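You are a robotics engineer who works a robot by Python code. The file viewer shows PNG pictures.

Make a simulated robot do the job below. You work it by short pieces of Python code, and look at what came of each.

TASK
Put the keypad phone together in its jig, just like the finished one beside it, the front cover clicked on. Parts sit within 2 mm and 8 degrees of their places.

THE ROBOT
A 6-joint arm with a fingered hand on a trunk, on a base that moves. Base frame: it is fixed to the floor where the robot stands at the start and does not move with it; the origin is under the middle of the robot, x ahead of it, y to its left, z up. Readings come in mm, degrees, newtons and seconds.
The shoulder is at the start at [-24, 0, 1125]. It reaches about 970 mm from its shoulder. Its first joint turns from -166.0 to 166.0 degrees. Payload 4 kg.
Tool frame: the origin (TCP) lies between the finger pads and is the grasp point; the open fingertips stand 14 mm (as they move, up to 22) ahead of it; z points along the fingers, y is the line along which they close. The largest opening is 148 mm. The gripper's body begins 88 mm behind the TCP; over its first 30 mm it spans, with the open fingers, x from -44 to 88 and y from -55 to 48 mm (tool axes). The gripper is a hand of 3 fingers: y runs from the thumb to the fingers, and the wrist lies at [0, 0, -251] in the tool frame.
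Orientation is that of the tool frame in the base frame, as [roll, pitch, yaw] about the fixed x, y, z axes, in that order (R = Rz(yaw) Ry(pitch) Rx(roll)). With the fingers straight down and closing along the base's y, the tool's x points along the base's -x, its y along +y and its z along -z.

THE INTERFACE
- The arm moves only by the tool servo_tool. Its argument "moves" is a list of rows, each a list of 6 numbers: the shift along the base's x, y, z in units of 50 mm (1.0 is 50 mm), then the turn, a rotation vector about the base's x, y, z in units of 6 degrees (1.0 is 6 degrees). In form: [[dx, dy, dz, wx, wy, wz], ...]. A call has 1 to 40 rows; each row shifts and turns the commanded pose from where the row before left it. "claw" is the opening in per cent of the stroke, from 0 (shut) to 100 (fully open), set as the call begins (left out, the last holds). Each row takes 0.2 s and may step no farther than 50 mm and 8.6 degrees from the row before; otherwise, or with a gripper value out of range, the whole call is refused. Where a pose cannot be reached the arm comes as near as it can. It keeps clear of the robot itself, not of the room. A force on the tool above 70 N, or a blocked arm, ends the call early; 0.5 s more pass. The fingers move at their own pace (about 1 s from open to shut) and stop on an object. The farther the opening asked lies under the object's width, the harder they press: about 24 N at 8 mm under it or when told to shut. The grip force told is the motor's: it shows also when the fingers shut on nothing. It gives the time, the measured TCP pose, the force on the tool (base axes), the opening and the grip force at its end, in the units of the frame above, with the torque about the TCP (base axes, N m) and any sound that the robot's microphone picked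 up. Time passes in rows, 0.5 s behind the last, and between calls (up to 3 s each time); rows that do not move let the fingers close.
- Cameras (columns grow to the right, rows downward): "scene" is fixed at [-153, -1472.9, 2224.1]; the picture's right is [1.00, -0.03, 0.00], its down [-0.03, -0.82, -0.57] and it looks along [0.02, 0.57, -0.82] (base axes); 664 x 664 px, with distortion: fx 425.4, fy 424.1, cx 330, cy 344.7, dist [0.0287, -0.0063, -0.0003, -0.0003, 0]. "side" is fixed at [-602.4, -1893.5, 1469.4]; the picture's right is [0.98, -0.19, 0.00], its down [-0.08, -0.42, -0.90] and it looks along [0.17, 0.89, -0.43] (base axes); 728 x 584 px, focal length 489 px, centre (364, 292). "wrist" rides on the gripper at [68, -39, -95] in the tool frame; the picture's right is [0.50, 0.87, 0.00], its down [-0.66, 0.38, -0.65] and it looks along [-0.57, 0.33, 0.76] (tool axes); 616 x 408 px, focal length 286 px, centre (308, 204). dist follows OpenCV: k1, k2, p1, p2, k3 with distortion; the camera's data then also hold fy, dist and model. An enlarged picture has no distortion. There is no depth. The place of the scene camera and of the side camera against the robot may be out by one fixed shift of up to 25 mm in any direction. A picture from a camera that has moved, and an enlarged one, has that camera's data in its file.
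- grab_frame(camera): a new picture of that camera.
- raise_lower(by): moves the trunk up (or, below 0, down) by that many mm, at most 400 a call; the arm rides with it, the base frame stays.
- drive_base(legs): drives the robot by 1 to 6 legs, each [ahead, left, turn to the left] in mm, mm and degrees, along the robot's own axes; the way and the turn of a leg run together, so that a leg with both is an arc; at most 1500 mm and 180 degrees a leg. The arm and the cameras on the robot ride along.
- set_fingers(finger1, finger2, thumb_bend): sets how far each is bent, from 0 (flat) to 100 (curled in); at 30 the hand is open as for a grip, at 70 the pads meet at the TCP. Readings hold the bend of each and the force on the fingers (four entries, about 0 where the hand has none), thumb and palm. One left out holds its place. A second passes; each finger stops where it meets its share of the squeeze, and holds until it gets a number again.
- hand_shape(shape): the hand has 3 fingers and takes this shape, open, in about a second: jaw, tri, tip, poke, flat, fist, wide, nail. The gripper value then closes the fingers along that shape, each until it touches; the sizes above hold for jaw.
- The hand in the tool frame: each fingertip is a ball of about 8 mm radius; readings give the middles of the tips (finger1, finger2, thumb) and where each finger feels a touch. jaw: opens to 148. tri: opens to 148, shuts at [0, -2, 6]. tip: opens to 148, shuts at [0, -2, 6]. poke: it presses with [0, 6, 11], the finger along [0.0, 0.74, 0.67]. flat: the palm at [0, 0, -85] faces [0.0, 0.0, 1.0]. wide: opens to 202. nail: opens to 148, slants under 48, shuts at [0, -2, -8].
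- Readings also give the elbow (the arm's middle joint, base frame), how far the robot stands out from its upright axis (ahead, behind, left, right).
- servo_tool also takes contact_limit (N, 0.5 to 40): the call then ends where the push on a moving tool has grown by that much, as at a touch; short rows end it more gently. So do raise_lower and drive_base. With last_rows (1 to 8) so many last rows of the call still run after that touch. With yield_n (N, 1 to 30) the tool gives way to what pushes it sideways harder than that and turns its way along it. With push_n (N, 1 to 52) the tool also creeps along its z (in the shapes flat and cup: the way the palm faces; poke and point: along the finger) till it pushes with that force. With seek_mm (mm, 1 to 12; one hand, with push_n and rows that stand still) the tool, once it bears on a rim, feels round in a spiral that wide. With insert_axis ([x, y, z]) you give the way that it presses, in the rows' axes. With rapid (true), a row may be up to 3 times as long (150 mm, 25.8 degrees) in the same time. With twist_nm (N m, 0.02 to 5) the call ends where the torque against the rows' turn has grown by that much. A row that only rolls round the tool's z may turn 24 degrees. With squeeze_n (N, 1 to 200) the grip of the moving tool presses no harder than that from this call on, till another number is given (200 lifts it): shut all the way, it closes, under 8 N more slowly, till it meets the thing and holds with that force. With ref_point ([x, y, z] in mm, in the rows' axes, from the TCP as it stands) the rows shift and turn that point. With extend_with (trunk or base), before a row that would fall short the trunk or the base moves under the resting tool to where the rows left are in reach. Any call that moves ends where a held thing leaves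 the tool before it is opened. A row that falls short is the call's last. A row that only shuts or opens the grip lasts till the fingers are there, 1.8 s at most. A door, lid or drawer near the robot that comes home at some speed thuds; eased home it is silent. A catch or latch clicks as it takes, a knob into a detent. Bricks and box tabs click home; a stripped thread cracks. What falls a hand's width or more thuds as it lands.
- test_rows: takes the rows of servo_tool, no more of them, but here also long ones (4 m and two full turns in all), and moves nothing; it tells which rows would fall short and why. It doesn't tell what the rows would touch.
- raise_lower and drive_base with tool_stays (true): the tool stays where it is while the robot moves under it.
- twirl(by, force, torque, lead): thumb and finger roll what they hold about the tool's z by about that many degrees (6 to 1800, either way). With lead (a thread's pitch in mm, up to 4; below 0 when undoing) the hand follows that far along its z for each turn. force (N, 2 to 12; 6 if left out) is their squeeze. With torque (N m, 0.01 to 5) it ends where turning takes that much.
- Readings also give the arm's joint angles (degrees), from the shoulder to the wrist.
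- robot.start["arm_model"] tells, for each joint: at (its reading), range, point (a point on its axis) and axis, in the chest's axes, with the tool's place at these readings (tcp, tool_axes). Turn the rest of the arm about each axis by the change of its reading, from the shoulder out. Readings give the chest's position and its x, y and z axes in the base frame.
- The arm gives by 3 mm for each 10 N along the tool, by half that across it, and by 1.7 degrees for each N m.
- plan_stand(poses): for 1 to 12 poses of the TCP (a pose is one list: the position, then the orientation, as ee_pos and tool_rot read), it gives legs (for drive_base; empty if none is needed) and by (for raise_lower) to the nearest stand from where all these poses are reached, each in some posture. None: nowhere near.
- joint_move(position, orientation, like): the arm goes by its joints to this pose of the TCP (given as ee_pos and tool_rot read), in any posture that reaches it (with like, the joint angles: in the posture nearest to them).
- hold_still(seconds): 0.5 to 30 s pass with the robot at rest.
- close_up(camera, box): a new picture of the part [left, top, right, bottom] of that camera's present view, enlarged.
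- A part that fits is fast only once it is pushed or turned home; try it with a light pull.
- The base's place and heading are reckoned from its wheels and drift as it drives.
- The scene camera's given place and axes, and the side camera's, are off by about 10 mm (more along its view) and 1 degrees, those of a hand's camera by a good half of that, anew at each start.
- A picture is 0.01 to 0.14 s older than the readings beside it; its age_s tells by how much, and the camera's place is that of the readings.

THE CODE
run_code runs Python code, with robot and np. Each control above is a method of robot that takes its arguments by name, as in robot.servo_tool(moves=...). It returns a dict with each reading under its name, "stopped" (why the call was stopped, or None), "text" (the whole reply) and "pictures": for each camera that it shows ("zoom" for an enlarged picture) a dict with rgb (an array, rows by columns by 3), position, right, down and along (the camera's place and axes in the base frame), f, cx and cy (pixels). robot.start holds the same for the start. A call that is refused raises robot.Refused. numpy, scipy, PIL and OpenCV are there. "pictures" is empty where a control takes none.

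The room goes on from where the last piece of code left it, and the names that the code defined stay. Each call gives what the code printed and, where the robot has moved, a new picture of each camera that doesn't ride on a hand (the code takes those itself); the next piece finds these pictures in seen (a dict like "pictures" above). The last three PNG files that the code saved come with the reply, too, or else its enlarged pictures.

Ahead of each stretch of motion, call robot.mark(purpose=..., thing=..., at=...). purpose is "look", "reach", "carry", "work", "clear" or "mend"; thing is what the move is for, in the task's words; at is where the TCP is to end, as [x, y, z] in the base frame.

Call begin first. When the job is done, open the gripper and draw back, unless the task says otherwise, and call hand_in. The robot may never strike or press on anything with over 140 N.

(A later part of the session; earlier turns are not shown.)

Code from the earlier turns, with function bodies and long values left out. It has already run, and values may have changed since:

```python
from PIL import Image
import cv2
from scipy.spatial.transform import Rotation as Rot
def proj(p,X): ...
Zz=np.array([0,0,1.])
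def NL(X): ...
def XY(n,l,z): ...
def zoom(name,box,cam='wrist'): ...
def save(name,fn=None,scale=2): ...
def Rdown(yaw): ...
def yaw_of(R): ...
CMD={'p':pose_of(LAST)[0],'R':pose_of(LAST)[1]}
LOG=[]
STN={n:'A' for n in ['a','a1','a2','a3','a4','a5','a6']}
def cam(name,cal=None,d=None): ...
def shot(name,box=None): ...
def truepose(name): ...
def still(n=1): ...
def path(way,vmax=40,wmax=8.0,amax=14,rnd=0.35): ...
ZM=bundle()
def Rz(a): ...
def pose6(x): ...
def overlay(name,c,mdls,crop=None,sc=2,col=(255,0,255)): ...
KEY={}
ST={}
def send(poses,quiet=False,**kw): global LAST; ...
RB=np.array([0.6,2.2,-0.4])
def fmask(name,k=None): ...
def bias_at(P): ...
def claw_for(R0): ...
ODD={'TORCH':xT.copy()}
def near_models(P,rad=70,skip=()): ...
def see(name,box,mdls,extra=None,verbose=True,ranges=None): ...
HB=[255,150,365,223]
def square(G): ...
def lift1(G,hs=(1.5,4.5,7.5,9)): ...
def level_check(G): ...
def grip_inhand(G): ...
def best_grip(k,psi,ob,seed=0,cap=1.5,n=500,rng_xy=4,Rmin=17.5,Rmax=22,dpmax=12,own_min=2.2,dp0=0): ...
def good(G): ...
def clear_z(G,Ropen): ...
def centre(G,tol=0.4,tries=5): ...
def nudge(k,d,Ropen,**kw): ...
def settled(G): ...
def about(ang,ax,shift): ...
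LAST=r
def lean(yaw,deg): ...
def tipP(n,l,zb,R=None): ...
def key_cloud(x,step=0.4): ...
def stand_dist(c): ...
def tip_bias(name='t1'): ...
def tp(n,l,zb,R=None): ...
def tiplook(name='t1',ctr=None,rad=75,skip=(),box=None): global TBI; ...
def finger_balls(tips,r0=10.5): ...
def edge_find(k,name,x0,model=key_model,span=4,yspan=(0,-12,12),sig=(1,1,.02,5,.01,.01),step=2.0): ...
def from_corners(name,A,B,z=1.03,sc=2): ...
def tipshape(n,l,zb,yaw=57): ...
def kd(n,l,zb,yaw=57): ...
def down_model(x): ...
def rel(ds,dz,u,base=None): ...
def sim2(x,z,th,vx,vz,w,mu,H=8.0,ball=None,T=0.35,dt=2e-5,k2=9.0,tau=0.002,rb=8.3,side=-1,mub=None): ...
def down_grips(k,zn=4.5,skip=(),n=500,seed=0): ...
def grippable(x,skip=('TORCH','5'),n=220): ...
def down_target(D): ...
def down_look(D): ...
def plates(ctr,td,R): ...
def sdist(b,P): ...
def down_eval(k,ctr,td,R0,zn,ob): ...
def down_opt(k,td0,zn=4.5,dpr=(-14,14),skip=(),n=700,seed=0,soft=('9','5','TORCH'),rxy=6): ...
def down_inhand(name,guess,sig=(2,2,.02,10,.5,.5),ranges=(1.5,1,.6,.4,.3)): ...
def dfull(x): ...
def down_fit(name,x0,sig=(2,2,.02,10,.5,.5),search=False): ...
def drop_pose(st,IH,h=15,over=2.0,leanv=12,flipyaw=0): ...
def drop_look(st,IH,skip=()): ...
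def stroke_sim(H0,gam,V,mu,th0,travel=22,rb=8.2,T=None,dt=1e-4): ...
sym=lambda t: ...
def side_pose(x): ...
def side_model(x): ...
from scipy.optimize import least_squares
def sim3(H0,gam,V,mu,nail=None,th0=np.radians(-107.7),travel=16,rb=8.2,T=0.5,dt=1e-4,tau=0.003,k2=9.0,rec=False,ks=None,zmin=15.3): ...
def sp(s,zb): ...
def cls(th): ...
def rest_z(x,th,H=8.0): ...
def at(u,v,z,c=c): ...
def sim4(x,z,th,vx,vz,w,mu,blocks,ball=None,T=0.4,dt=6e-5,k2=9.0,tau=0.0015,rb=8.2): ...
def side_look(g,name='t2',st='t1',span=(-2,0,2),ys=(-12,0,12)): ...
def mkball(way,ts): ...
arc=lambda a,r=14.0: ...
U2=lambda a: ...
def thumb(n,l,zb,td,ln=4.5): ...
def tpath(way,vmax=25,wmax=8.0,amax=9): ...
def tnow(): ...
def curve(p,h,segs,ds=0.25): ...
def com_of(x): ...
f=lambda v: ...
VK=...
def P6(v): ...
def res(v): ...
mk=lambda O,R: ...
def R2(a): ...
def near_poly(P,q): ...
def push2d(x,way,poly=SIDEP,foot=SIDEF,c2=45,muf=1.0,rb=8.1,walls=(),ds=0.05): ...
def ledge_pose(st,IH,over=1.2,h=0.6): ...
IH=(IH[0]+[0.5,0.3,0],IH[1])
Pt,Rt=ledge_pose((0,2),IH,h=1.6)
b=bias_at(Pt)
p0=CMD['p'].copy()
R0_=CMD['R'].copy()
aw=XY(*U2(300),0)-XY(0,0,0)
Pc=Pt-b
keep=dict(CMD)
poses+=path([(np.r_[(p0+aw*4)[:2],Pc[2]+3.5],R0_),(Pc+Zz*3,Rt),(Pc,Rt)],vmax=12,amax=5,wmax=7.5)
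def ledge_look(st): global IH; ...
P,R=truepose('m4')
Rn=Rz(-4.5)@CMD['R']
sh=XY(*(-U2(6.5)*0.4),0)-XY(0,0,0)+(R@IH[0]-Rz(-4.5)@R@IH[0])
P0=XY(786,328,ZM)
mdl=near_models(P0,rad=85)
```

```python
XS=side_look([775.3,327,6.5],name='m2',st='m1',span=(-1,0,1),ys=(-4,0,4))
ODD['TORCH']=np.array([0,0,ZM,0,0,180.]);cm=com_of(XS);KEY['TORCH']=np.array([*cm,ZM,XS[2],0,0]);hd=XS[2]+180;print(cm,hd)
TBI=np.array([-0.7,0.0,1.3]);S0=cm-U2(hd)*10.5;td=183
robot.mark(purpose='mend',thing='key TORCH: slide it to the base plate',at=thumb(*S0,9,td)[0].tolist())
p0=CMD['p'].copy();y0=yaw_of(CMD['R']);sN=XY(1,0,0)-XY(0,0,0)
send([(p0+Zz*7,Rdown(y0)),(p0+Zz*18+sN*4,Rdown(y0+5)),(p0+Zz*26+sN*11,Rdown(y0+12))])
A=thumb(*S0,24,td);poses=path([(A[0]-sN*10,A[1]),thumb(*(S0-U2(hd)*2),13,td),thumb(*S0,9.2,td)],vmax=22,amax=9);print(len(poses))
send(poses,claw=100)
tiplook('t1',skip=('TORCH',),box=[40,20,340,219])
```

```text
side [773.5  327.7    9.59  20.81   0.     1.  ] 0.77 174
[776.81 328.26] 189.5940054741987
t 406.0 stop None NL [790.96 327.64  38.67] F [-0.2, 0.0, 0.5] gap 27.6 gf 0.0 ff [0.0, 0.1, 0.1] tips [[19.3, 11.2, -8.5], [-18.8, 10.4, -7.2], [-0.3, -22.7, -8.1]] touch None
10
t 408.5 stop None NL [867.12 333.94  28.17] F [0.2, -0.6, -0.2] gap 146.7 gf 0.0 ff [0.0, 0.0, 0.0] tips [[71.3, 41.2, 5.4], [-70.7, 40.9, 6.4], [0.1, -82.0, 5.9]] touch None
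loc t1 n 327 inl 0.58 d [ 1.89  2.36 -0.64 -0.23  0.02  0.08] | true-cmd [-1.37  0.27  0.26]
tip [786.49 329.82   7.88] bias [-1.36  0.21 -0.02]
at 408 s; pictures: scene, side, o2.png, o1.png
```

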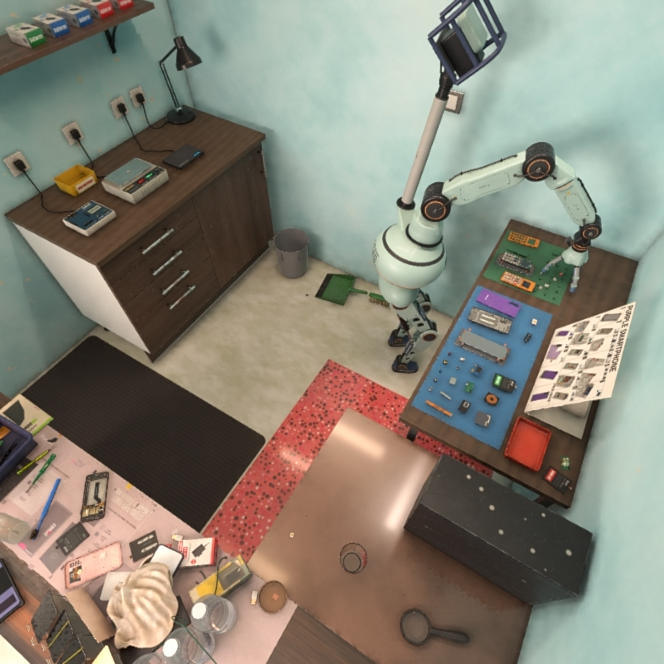

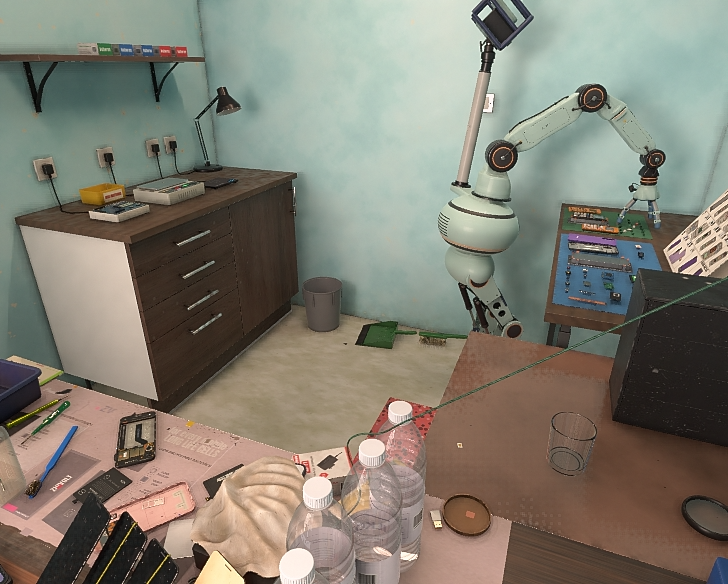

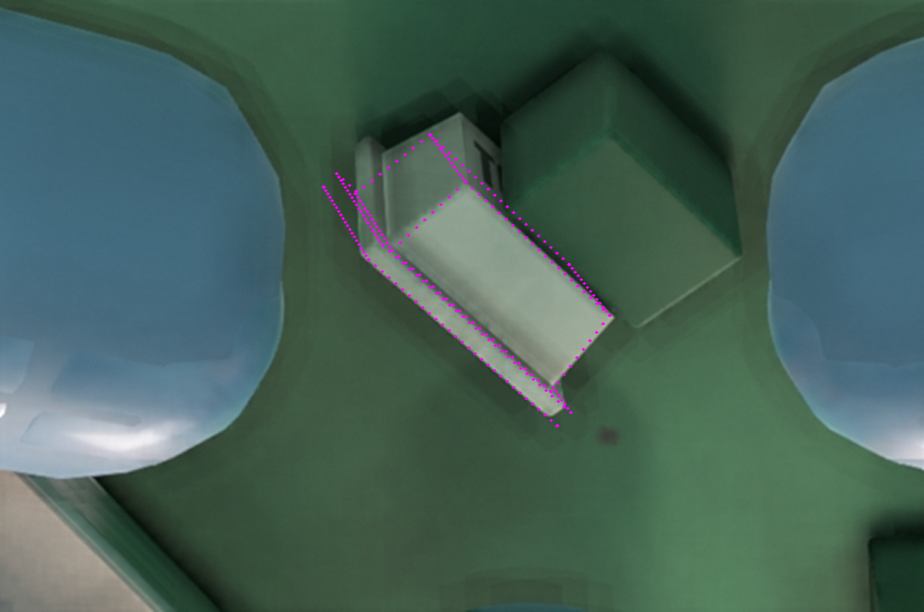

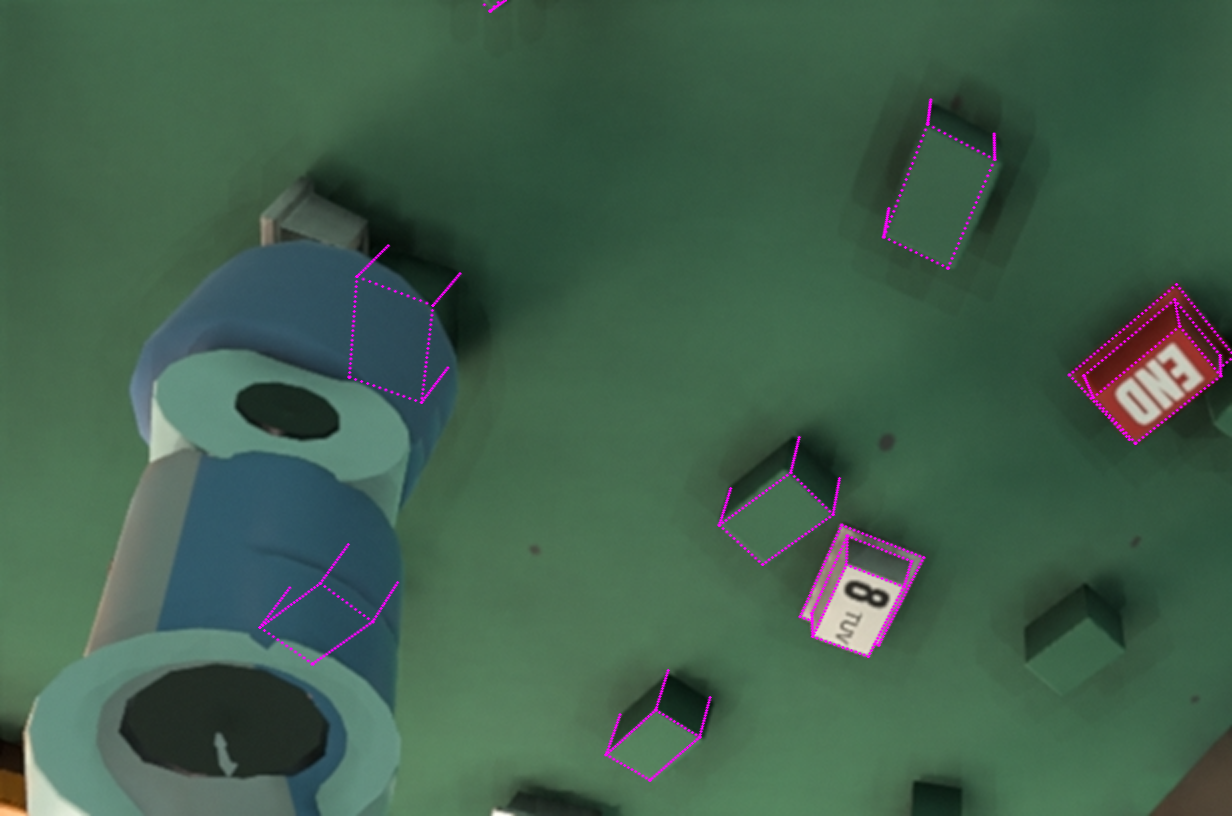

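```python
TBI=np.array([-1.3,0.2,0.0]);td=183;A=np.array([786.5,329.6]);u=U2(185)
robot.mark(purpose='mend',thing='key TORCH: slide it to the base plate',at=thumb(*(A+u*24),8,td)[0].tolist())
pts=[(2,8.5),(6,8.5),(11,8.2),(16,7.8),(20.5,7.6),(23.5,7.5),(24.3,7.5),(19,8),(15,6.5),(13.3,3.5),(13.3,1.6)]
send([thumb(*(A+u*s),z,td) for s,z in pts])
tiplook('t1',skip=('TORCH',),box=[40,20,340,219])
XS=side_look([753,327,6],span=(-2,0,2),ys=(-6,6))
zoom('s1',[600,205,624,224],'side');save('s1','o3',1.3)
```

```text
t 411.2 stop None NL [855.17 332.5   25.77] F [1.1, 0.1, 8.1] gap 146.8 gf 0.0 ff [0.2, 0.0, 12.2] tips [[71.3, 41.2, 5.4], [-70.7, 40.9, 6.4], [-0.2, -84.5, 5.4]] touch [None, None, [0.8, -90.3, 11.6]]
loc t1 n 319 inl 0.51 d [ 0.11  2.54 -0.24  0.1  -0.2   0.06] | true-cmd [-0.58  0.7   4.4 ]
tip [773.38 329.19   7.41] bias [-0.78  0.76  5.81]
side [748.73 327.76   2.04  23.02   0.     1.  ] 0.3 53
at 411 s; pictures: scene, side, o1.png, o2.png, o3.png
```

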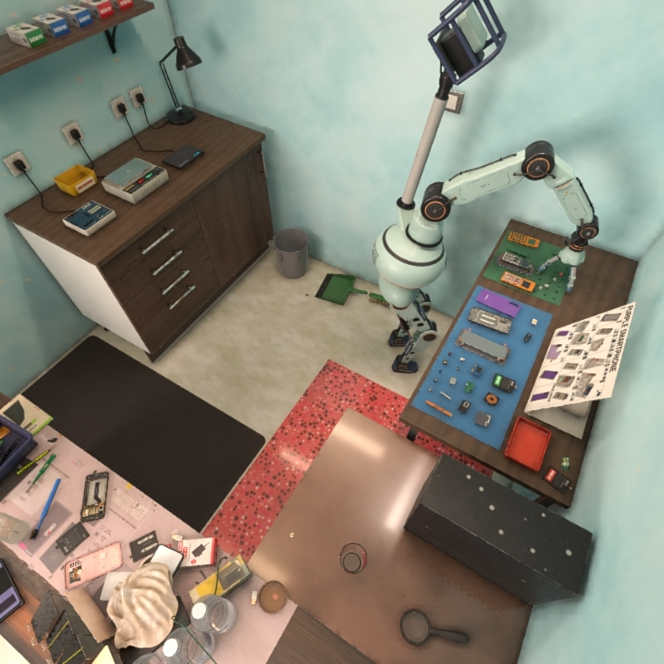

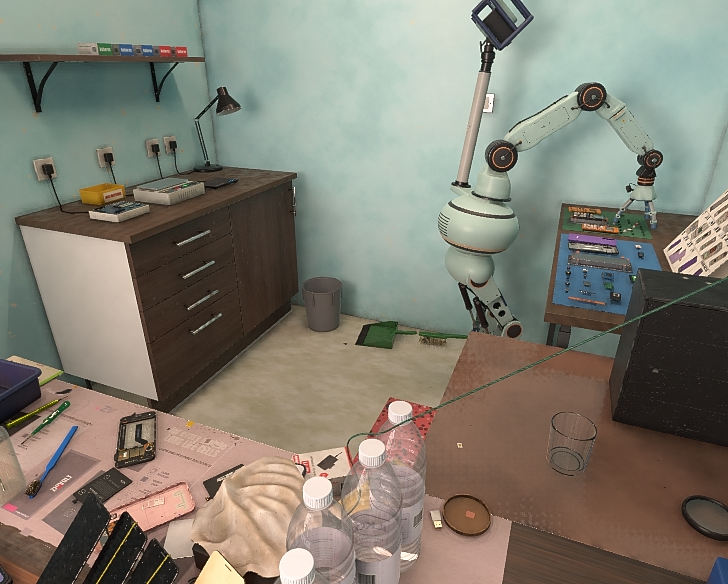

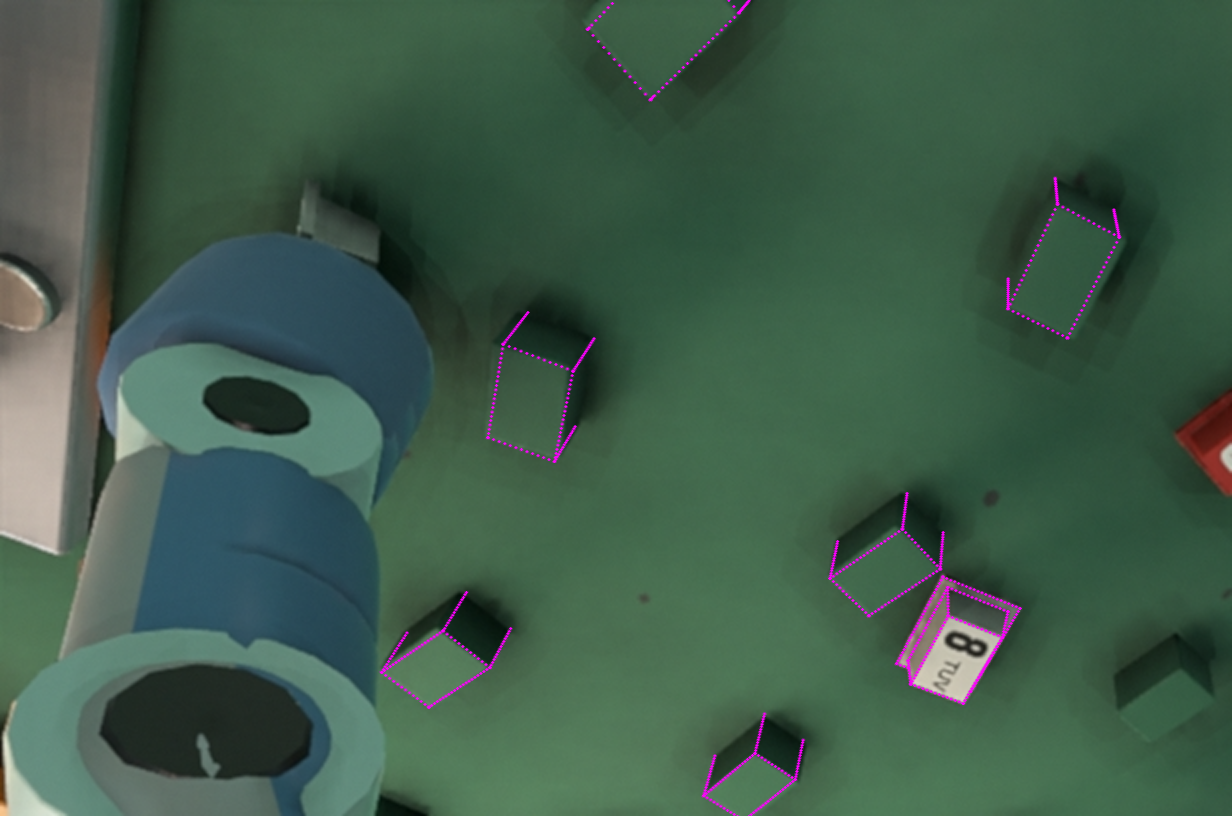

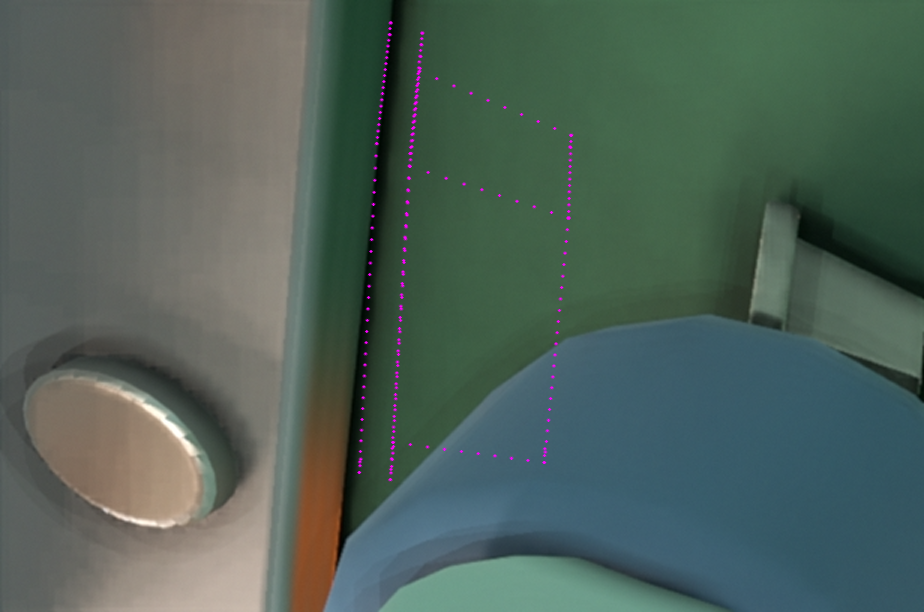

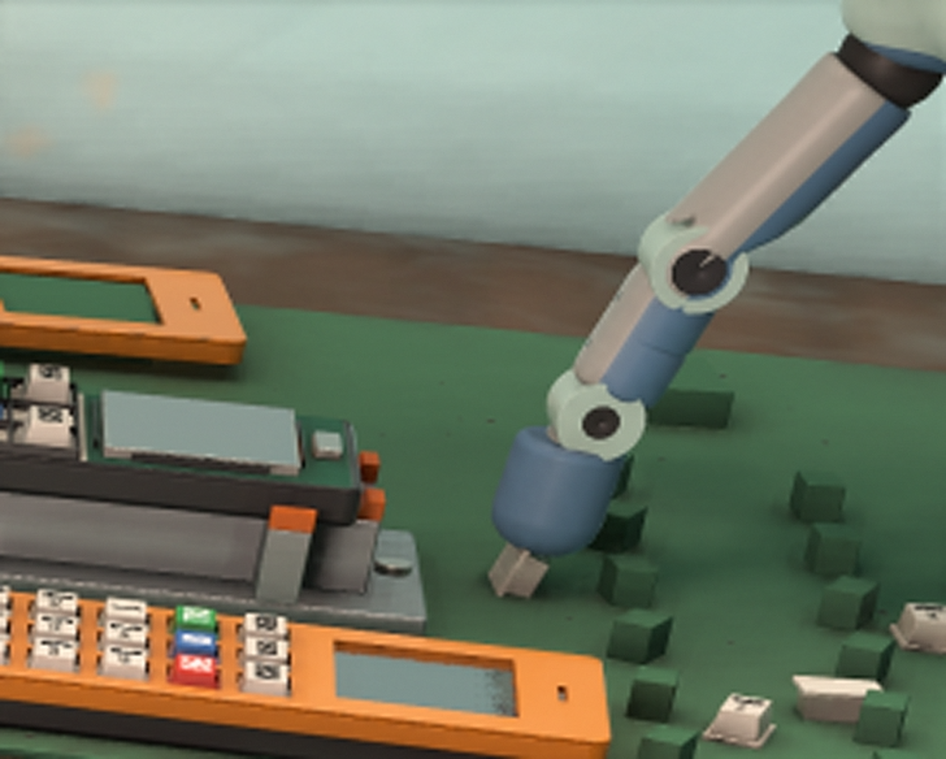

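```python
P,R=truepose('t1');print('touch',NL(P+R@np.array(LAST['touch'][2]))-[0,0,ZM],'tip',NL(P+R@np.array(LAST['fingertips'][2]))-[0,0,ZM])
shot('t2',[100,55,150,88]);STN['t2']='t1';save('t2','o1',1.5)
p=zoom('s1',[606,214,618,224],'side');print(p['f'],p['rgb'].shape);save('s1','o2',1.3)
p=zoom('s2',[528,252,552,276],'scene');save('s2','o3',1.3)
```

```text
touch [765.4  329.59   9.31] tip [770.86 328.86  15.85]
7825.6 (584, 728, 3)
at 411 s; pictures: o1.png, o2.png, o3.png
```

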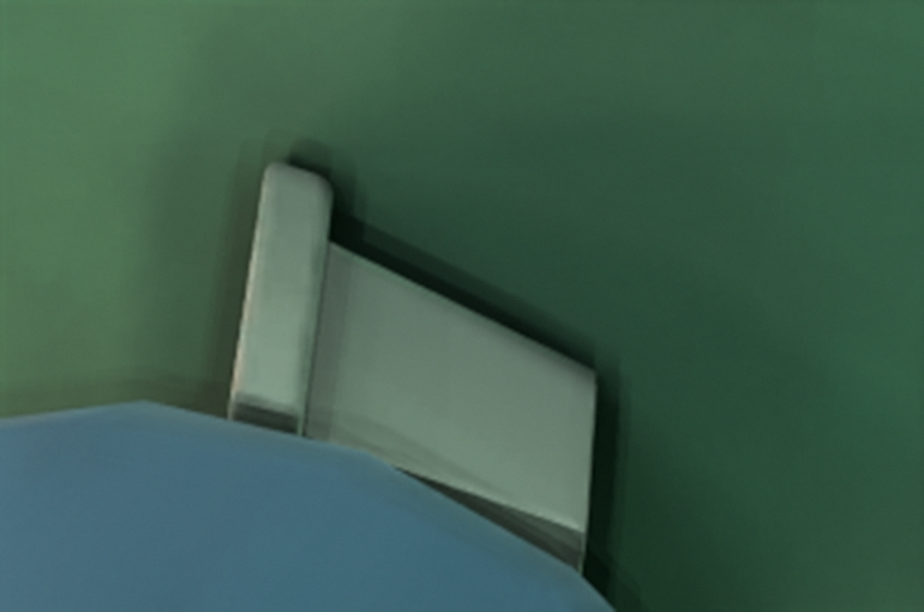

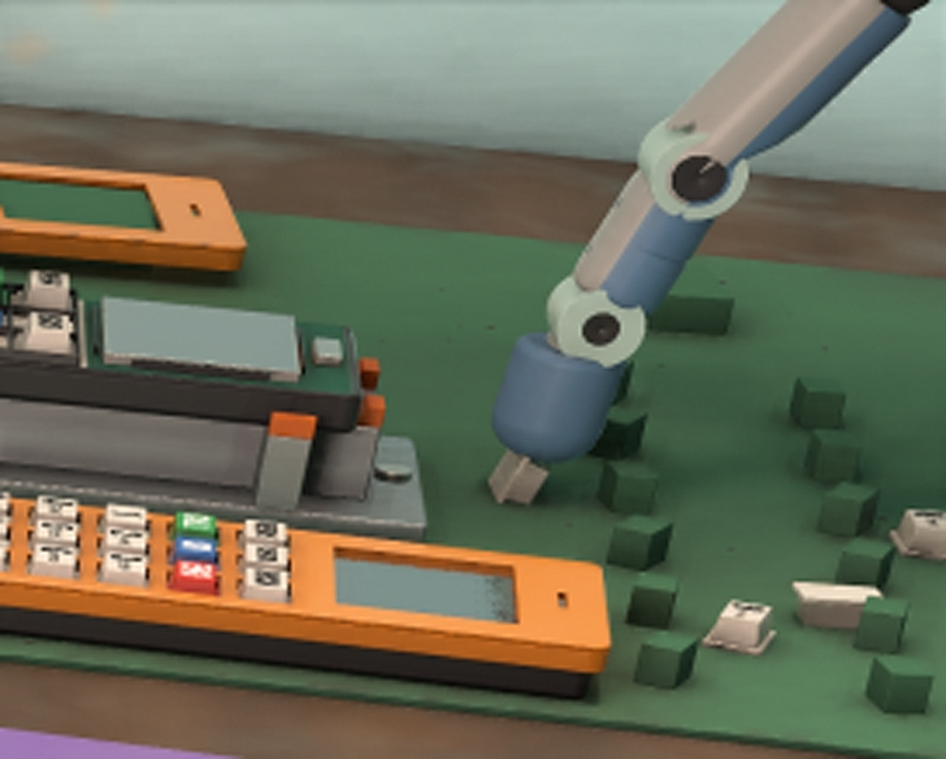

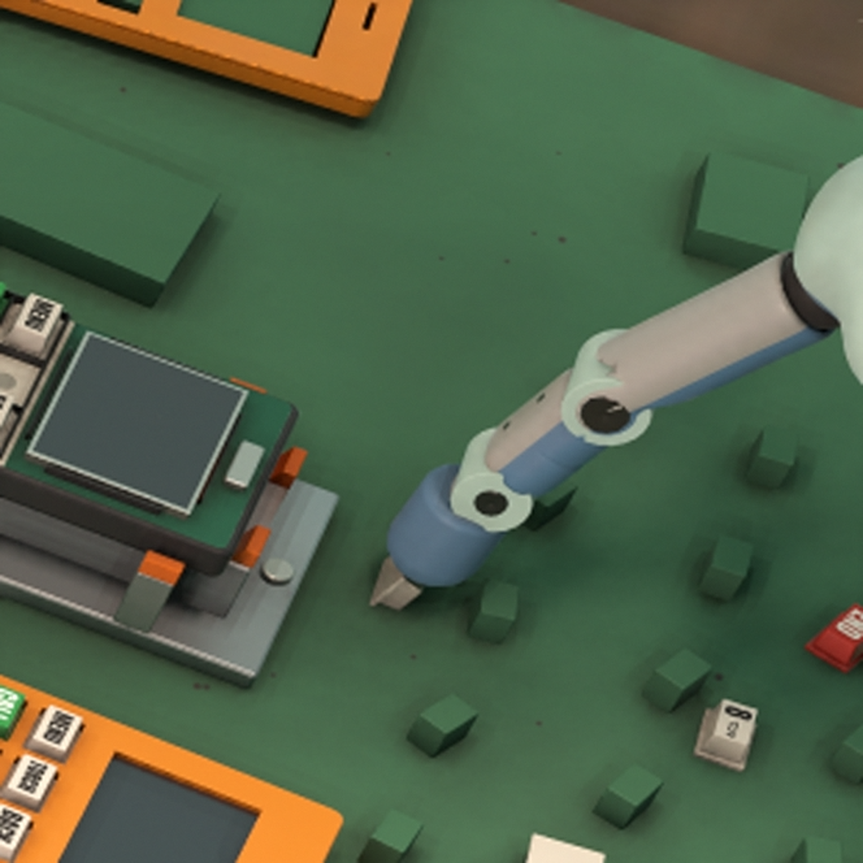

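```python
c=cam('t2');O0,R0=side_pose(np.array([763,328,6,18,0,1.]));sy=np.sign(NL(XY(0,0,0)+R0[:,1])[1]);print(sy)
pts={(5.29,7.52*sy,0):(266,160),(5.29,7.52*sy,1.03):(333,183),(-5.29,7.52*sy,0):(233,395),(-5.29,7.52*sy,1.03):(303,410),(4.15,6.39*sy,1.03):(322,238),(3.64,5.9*sy,6.21):(597,371),(-3.64,5.9*sy,6.21):(585,533)}
Xl=np.array(list(pts));U=np.array(list(pts.values()))/1.5
def res(v):
    O,R=P6(v);Z=(O+VK@R.T)[:,2]-ZM;return np.r_[(proj(c,O+Xl@R.T)-U).ravel(),Z.min()*20,R[2,1]*100]
best=min((least_squares(res,np.r_[0,0,0,np.random.default_rng(i).normal(0,10,3)]) for i in range(6)),key=lambda s:s.cost);print(best.fun.round(1))
O,R=P6(best.x);print(np.c_[VK,np.array([NL(p)-[0,0,ZM] for p in O+VK@R.T])].round(1));print([NL(XY(0,0,0)+R[:,i]).round(2) for i in range(3)])
```

```text
1.0
[ 3.1 -2.5 -2.8 -5.2  1.9 -1.6 -3.6  0.9 -1.9  7.5  1.1  0.2  2.3  0.8 -0.4 -0.8]
[[  5.3   7.5   0.  761.7 336.    0.4]
 [  5.3  -7.5   0.  762.6 321.    0.5]
 [ -5.3   7.5   0.  765.1 336.3  10.4]
 [ -5.3  -7.5   0.  765.9 321.3  10.5]
 [  5.3   7.5   1.  762.7 336.1   0. ]
 [  5.3  -7.5   1.  763.6 321.1   0.2]
 [ -5.3   7.5   1.  766.  336.4  10.1]
 [ -5.3  -7.5   1.  766.9 321.4  10.2]
 [  3.6   5.9   6.2 768.2 334.8  -0. ]
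 [  3.6  -5.9   6.2 768.9 323.    0.1]
 [ -3.6   5.9   6.2 770.5 335.    6.9]
 [ -3.6  -5.9   6.2 771.2 323.2   7. ]]
[array([-0.32, -0.03, -0.95]), array([-0.06,  1.  , -0.01]), array([ 0.95,  0.05, -0.32])]
at 411 s; pictures: none, as the robot has not moved
```

```python
TBI=np.array([-1.0,0.4,0.3]);td=183
robot.mark(purpose='mend',thing='key TORCH: slide it to the base plate',at=thumb(777,329,6,td)[0].tolist())
send([thumb(*q,td) for q in [(773,329,6.5),(773,329,10.5),(775.5,329,11.5),(777.6,329.1,10),(777.4,329.1,6.8)]])
tiplook('t1',skip=('TORCH',),box=[40,20,340,219])
XS=side_look([763.1,328.6,3],span=(-1,0,1),ys=(-3,3))
p=zoom('s1',[606,214,618,224],'side');save('s1','o3',1.3)
```

```text
t 412.5 stop None NL [859.18 331.29  29.37] F [0.6, -1.0, -0.5] gap 146.5 gf 0.0 ff [0.0, 0.1, 0.0] tips [[71.3, 41.2, 5.4], [-70.7, 40.9, 6.4], [-0.4, -81.7, 6.5]] touch None
loc t1 n 295 inl 0.55 d [ 0.61  0.76  0.65  0.12 -0.03  0.01] | true-cmd [-1.09  0.01  1.36]
tip [777.55 328.74   7.79] bias [-1.07  0.02  1.29]
side [765.06 327.56   2.17  18.31  -0.     1.  ] 0.49 41
at 413 s; pictures: scene, side, o1.png, o2.png, o3.png
```

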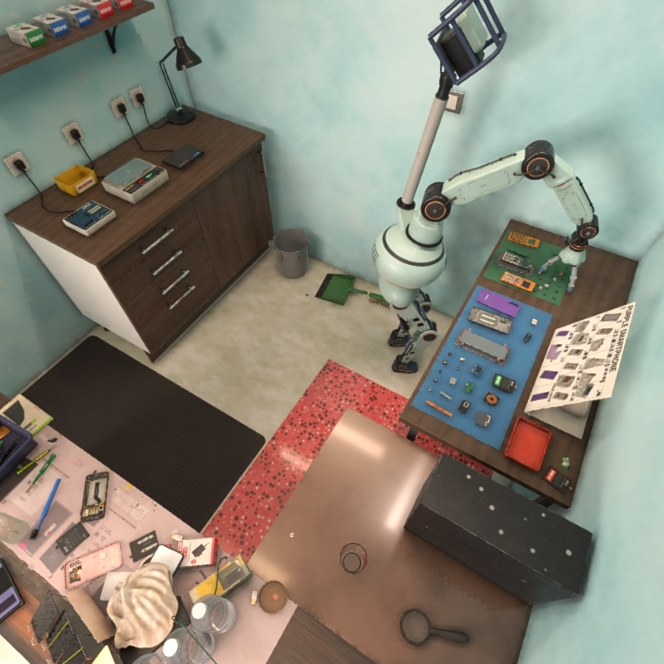

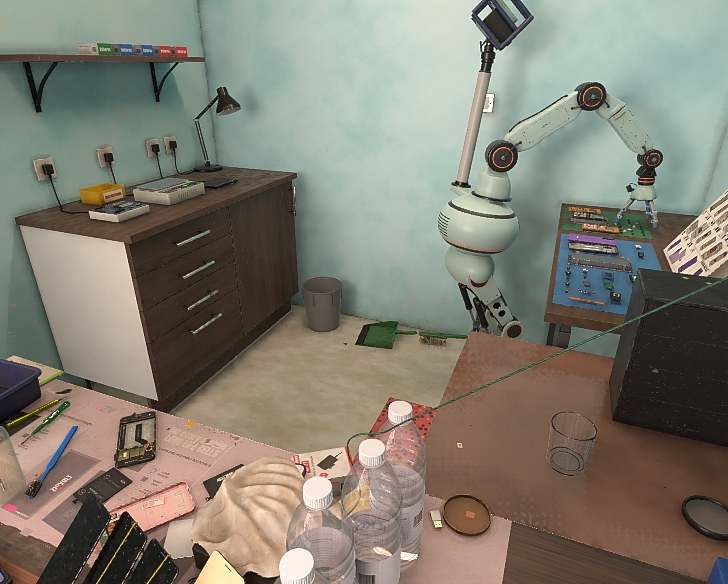

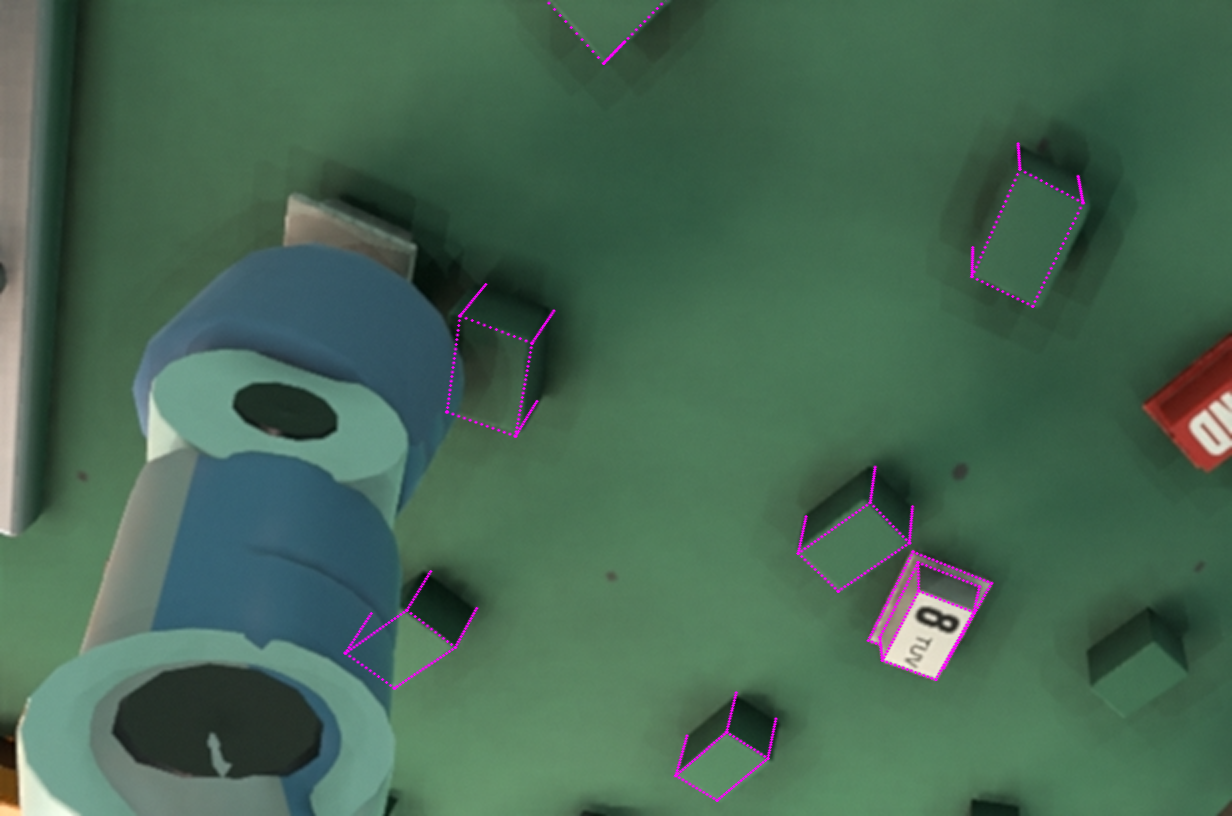

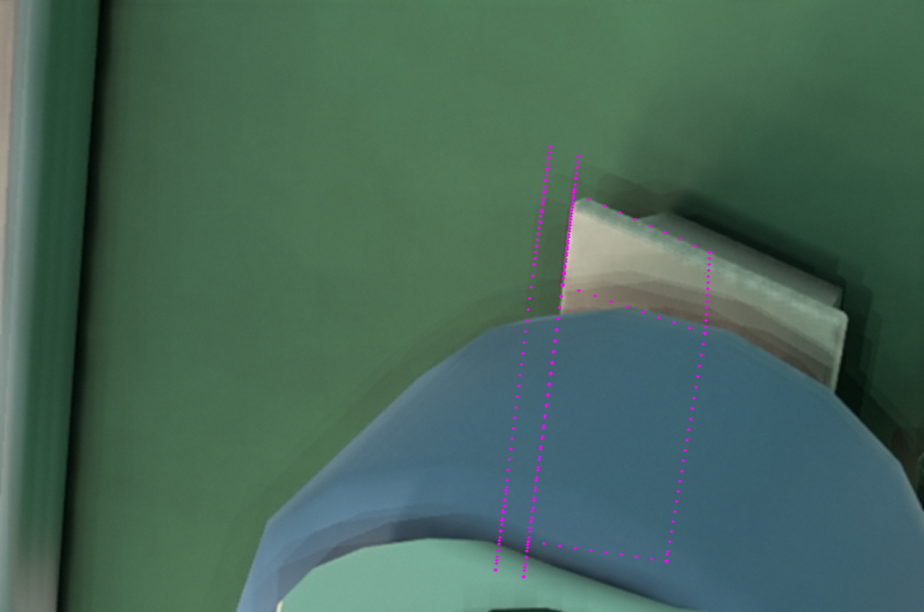

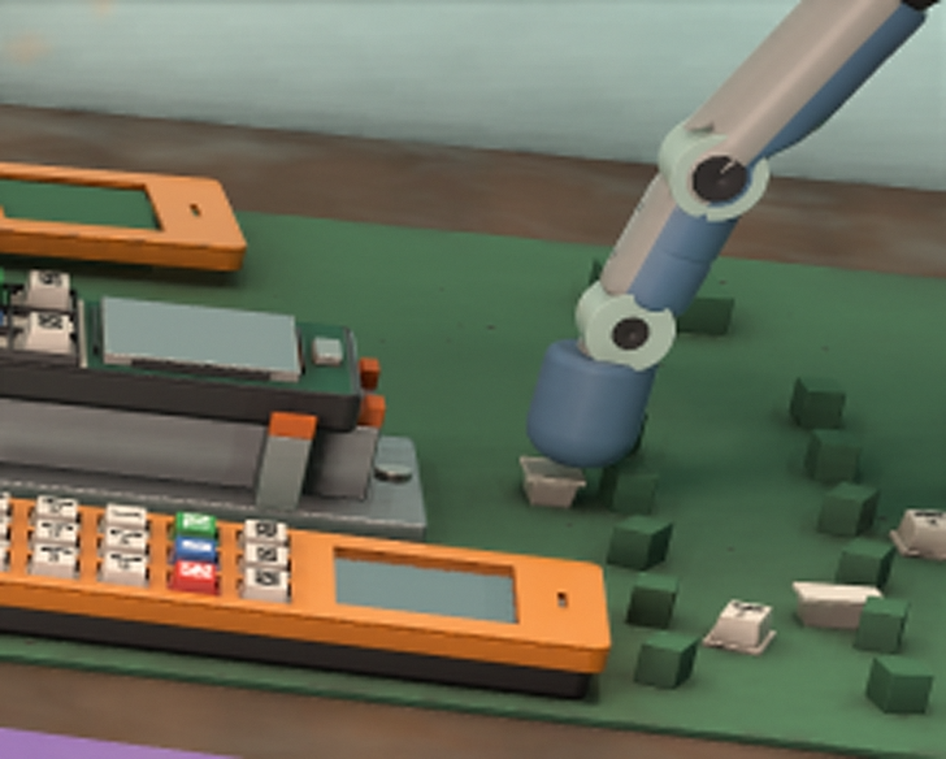

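```python
TBI=np.array([-1.0,0.1,1.0]);td=183
robot.mark(purpose='mend',thing='key TORCH: slide it to a free spot',at=thumb(773.5,310,2,td)[0].tolist())
send([thumb(*q,td) for q in [(776.5,326.5,9.8),(774.5,319,10),(773.7,311.5,8.5),(773.6,309.5,4),(773.6,309.7,1.8)]])
ODD['TORCH']=np.array([773,328.5,ZM+6.21,3,0,180]);KEY['TORCH']=np.array([773,328.5,ZM,3,0,0])
tiplook('t1',skip=('TORCH',),box=[40,0,340,199])
def down_find(k,g,st='t1',name='t2'):
    c=cam(st);uv=proj(dict(c,f=286.2,cx=308,cy=204),XY(g[0],g[1],ZM+5))[0];uv[1]=max(uv[1],35);uv[0]=max(uv[0],53)
    shot(name,[uv[0]-52,uv[1]-34.5,uv[0]+52,uv[1]+34.5]);STN[name]=st
    x=edge_find(k,name,[g[0],g[1],ZM+6.21,g[2],0,180],model=down_model,span=4)
    Image.fromarray(overlay(name,cam(name),[down_model(x)],sc=1.5)).save('o2.png');ODD[k]=x;KEY[k]=np.array([*x[:2],ZM,x[3],0,0]);return x
x=down_find('TORCH',[773,328.5,3])
```

```text
t 413.9 stop None NL [854.52 313.12  21.17] F [0.4, -0.2, 0.1] gap 146.4 gf 0.1 ff [0.0, 0.0, 0.1] tips [[71.3, 41.2, 5.4], [-70.7, 40.9, 6.4], [-0.4, -81.7, 6.5]] touch None
loc t1 n 232 inl 0.31 d [ 0.26  2.63 -0.5  -0.06  0.16 -0.06] | true-cmd [-1.51 -0.31  0.02]
tip [773.37 309.31   0.94] bias [-1.4  -0.1   0.14]
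TORCH [772.74 329.07   6.2    3.14  -0.   180.  ] 1.0 189
at 414 s; pictures: scene, side, o1.png, o2.png
```

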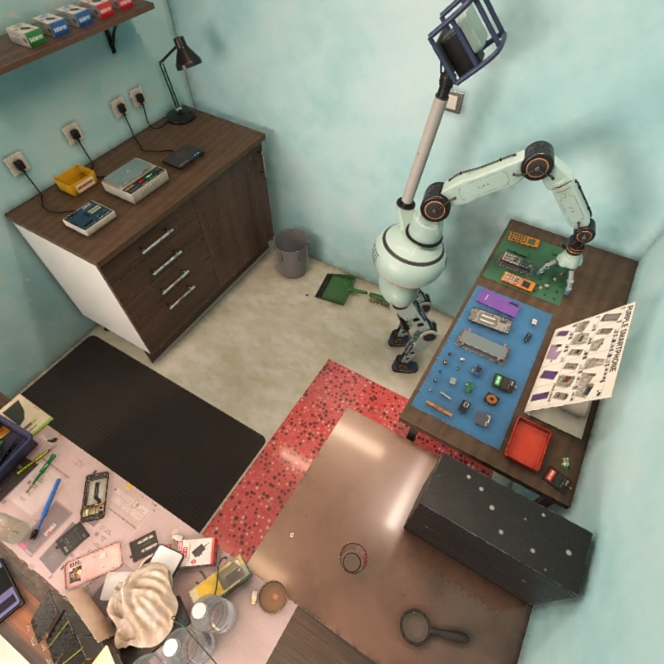

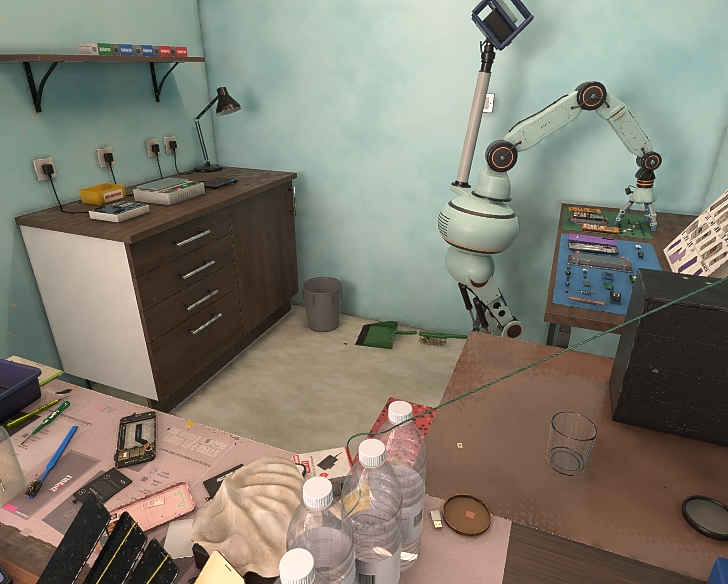

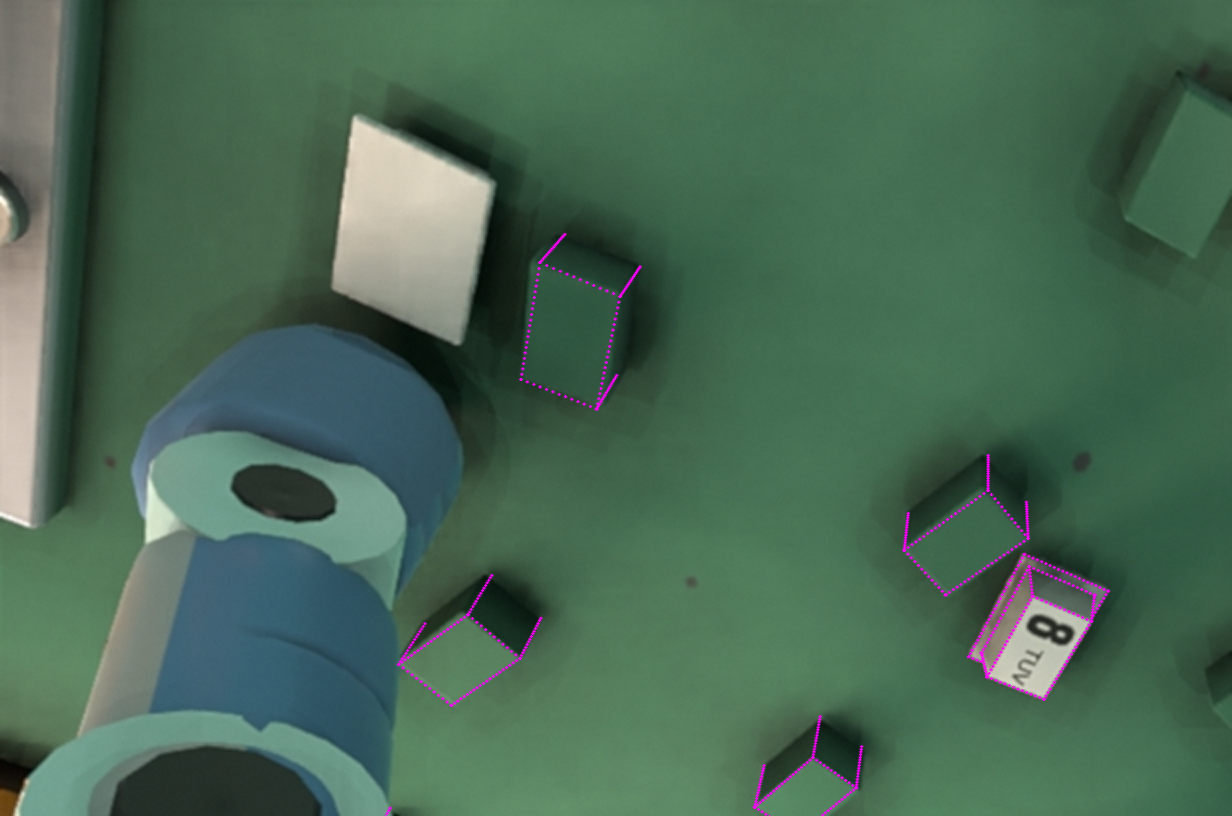

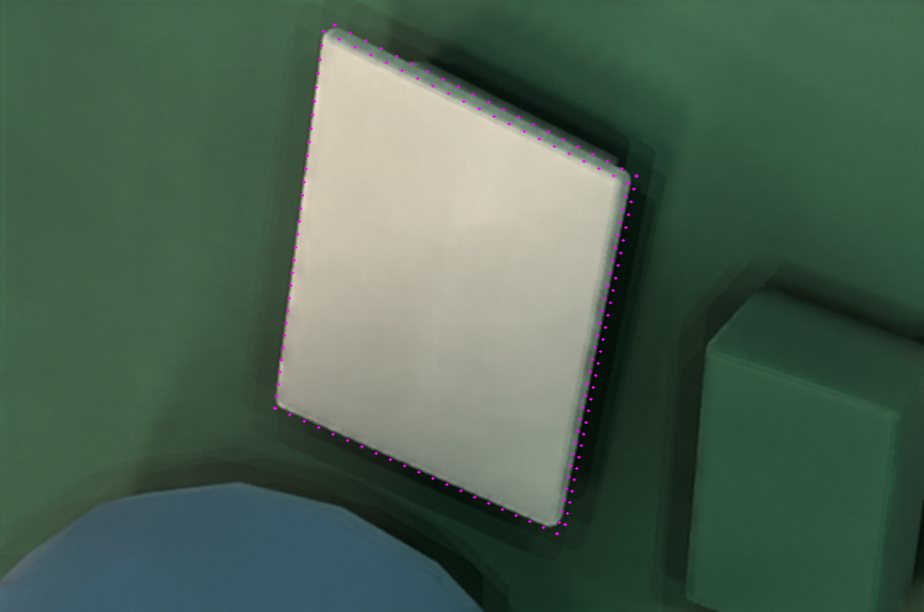

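```python
keep=ODD['TORCH'].copy()
for q in [(772,344,3),(772,348,3),(772,352,3),(774,347,-8),(770,348,13),(774,348,13)]:
    ODD['TORCH']=np.array([q[0],q[1],ZM+6.21,q[2],0,180]);print(q,end=' ');down_opt('TORCH',q[2]+240,n=250,dpr=(-8,8))
ODD['TORCH']=keep
```

```text
(772, 344, 3) TORCH td 243.0 [ 0.  0.  0. 18.] own 5.1 {} ctr [769.7 343.9] J7 -46
(772, 348, 3) TORCH td 243.0 [ 0.  0.  0. 18.] own 5.1 {} ctr [769.7 347.9] J7 -46
(772, 352, 3) TORCH td 243.0 [ 0.  0.  0. 18.] own 5.1 {} ctr [769.7 351.9] J7 -45
(774, 347, -8) TORCH td 235.8 [ 0.1  0.   3.8 15.5] own 2.6 {'jig': 1.55} ctr [771.8 347.3] J7 -39
(770, 348, 13) TORCH td 253.0 [ 0.  0.  0. 18.] own 5.1 {} ctr [767.8 347.5] J7 -56
(774, 348, 13) TORCH td 253.0 [ 0.  0.  0. 18.] own 5.1 {} ctr [771.8 347.5] J7 -56
at 414 s; pictures: none, as the robot has not moved
```

```python
TBI=np.array([-1.4,-0.1,0.2]);td=183
robot.mark(purpose='mend',thing='key TORCH: slide it to a free spot',at=thumb(772.7,332,1.5,td)[0].tolist())
send([thumb(*q,td) for q in [(773.4,312.5,1.5),(773.3,317,1.5),(773.1,322,1.5),(772.9,327,1.5),(772.7,330.7,1.5),(772.6,332.3,1.5),(772.6,329.5,3),(773,328.5,9)]])
tiplook('t1',skip=('TORCH',),box=[40,0,340,199])
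x=down_find('TORCH',[772,347,3])
D=down_opt('TORCH',x[3]+240,n=400,dpr=(-8,8))
```

```text
t 415.9 stop None NL [854.43 333.09  30.87] F [-0.5, 0.0, 0.6] gap 146.4 gf 0.1 ff [0.1, 0.0, 0.0] tips [[71.3, 41.2, 5.4], [-70.7, 40.9, 6.4], [-0.4, -81.7, 6.5]] touch None
loc t1 n 270 inl 0.49 d [ 0.58  1.93 -0.08 -0.06  0.19 -0.04] | true-cmd [-1.09  0.72  0.19]
tip [772.8  329.5    8.99] bias [-1.02  0.85  0.19]
TORCH [772.49 346.92   6.2    2.39   0.   180.  ] 1.0 189
TORCH td 242.4 [ 0.  0.  0. 18.] own 5.1 {} ctr [770.2 346.8] J7 -45
at 416 s; pictures: scene, side, o1.png, o2.png
```

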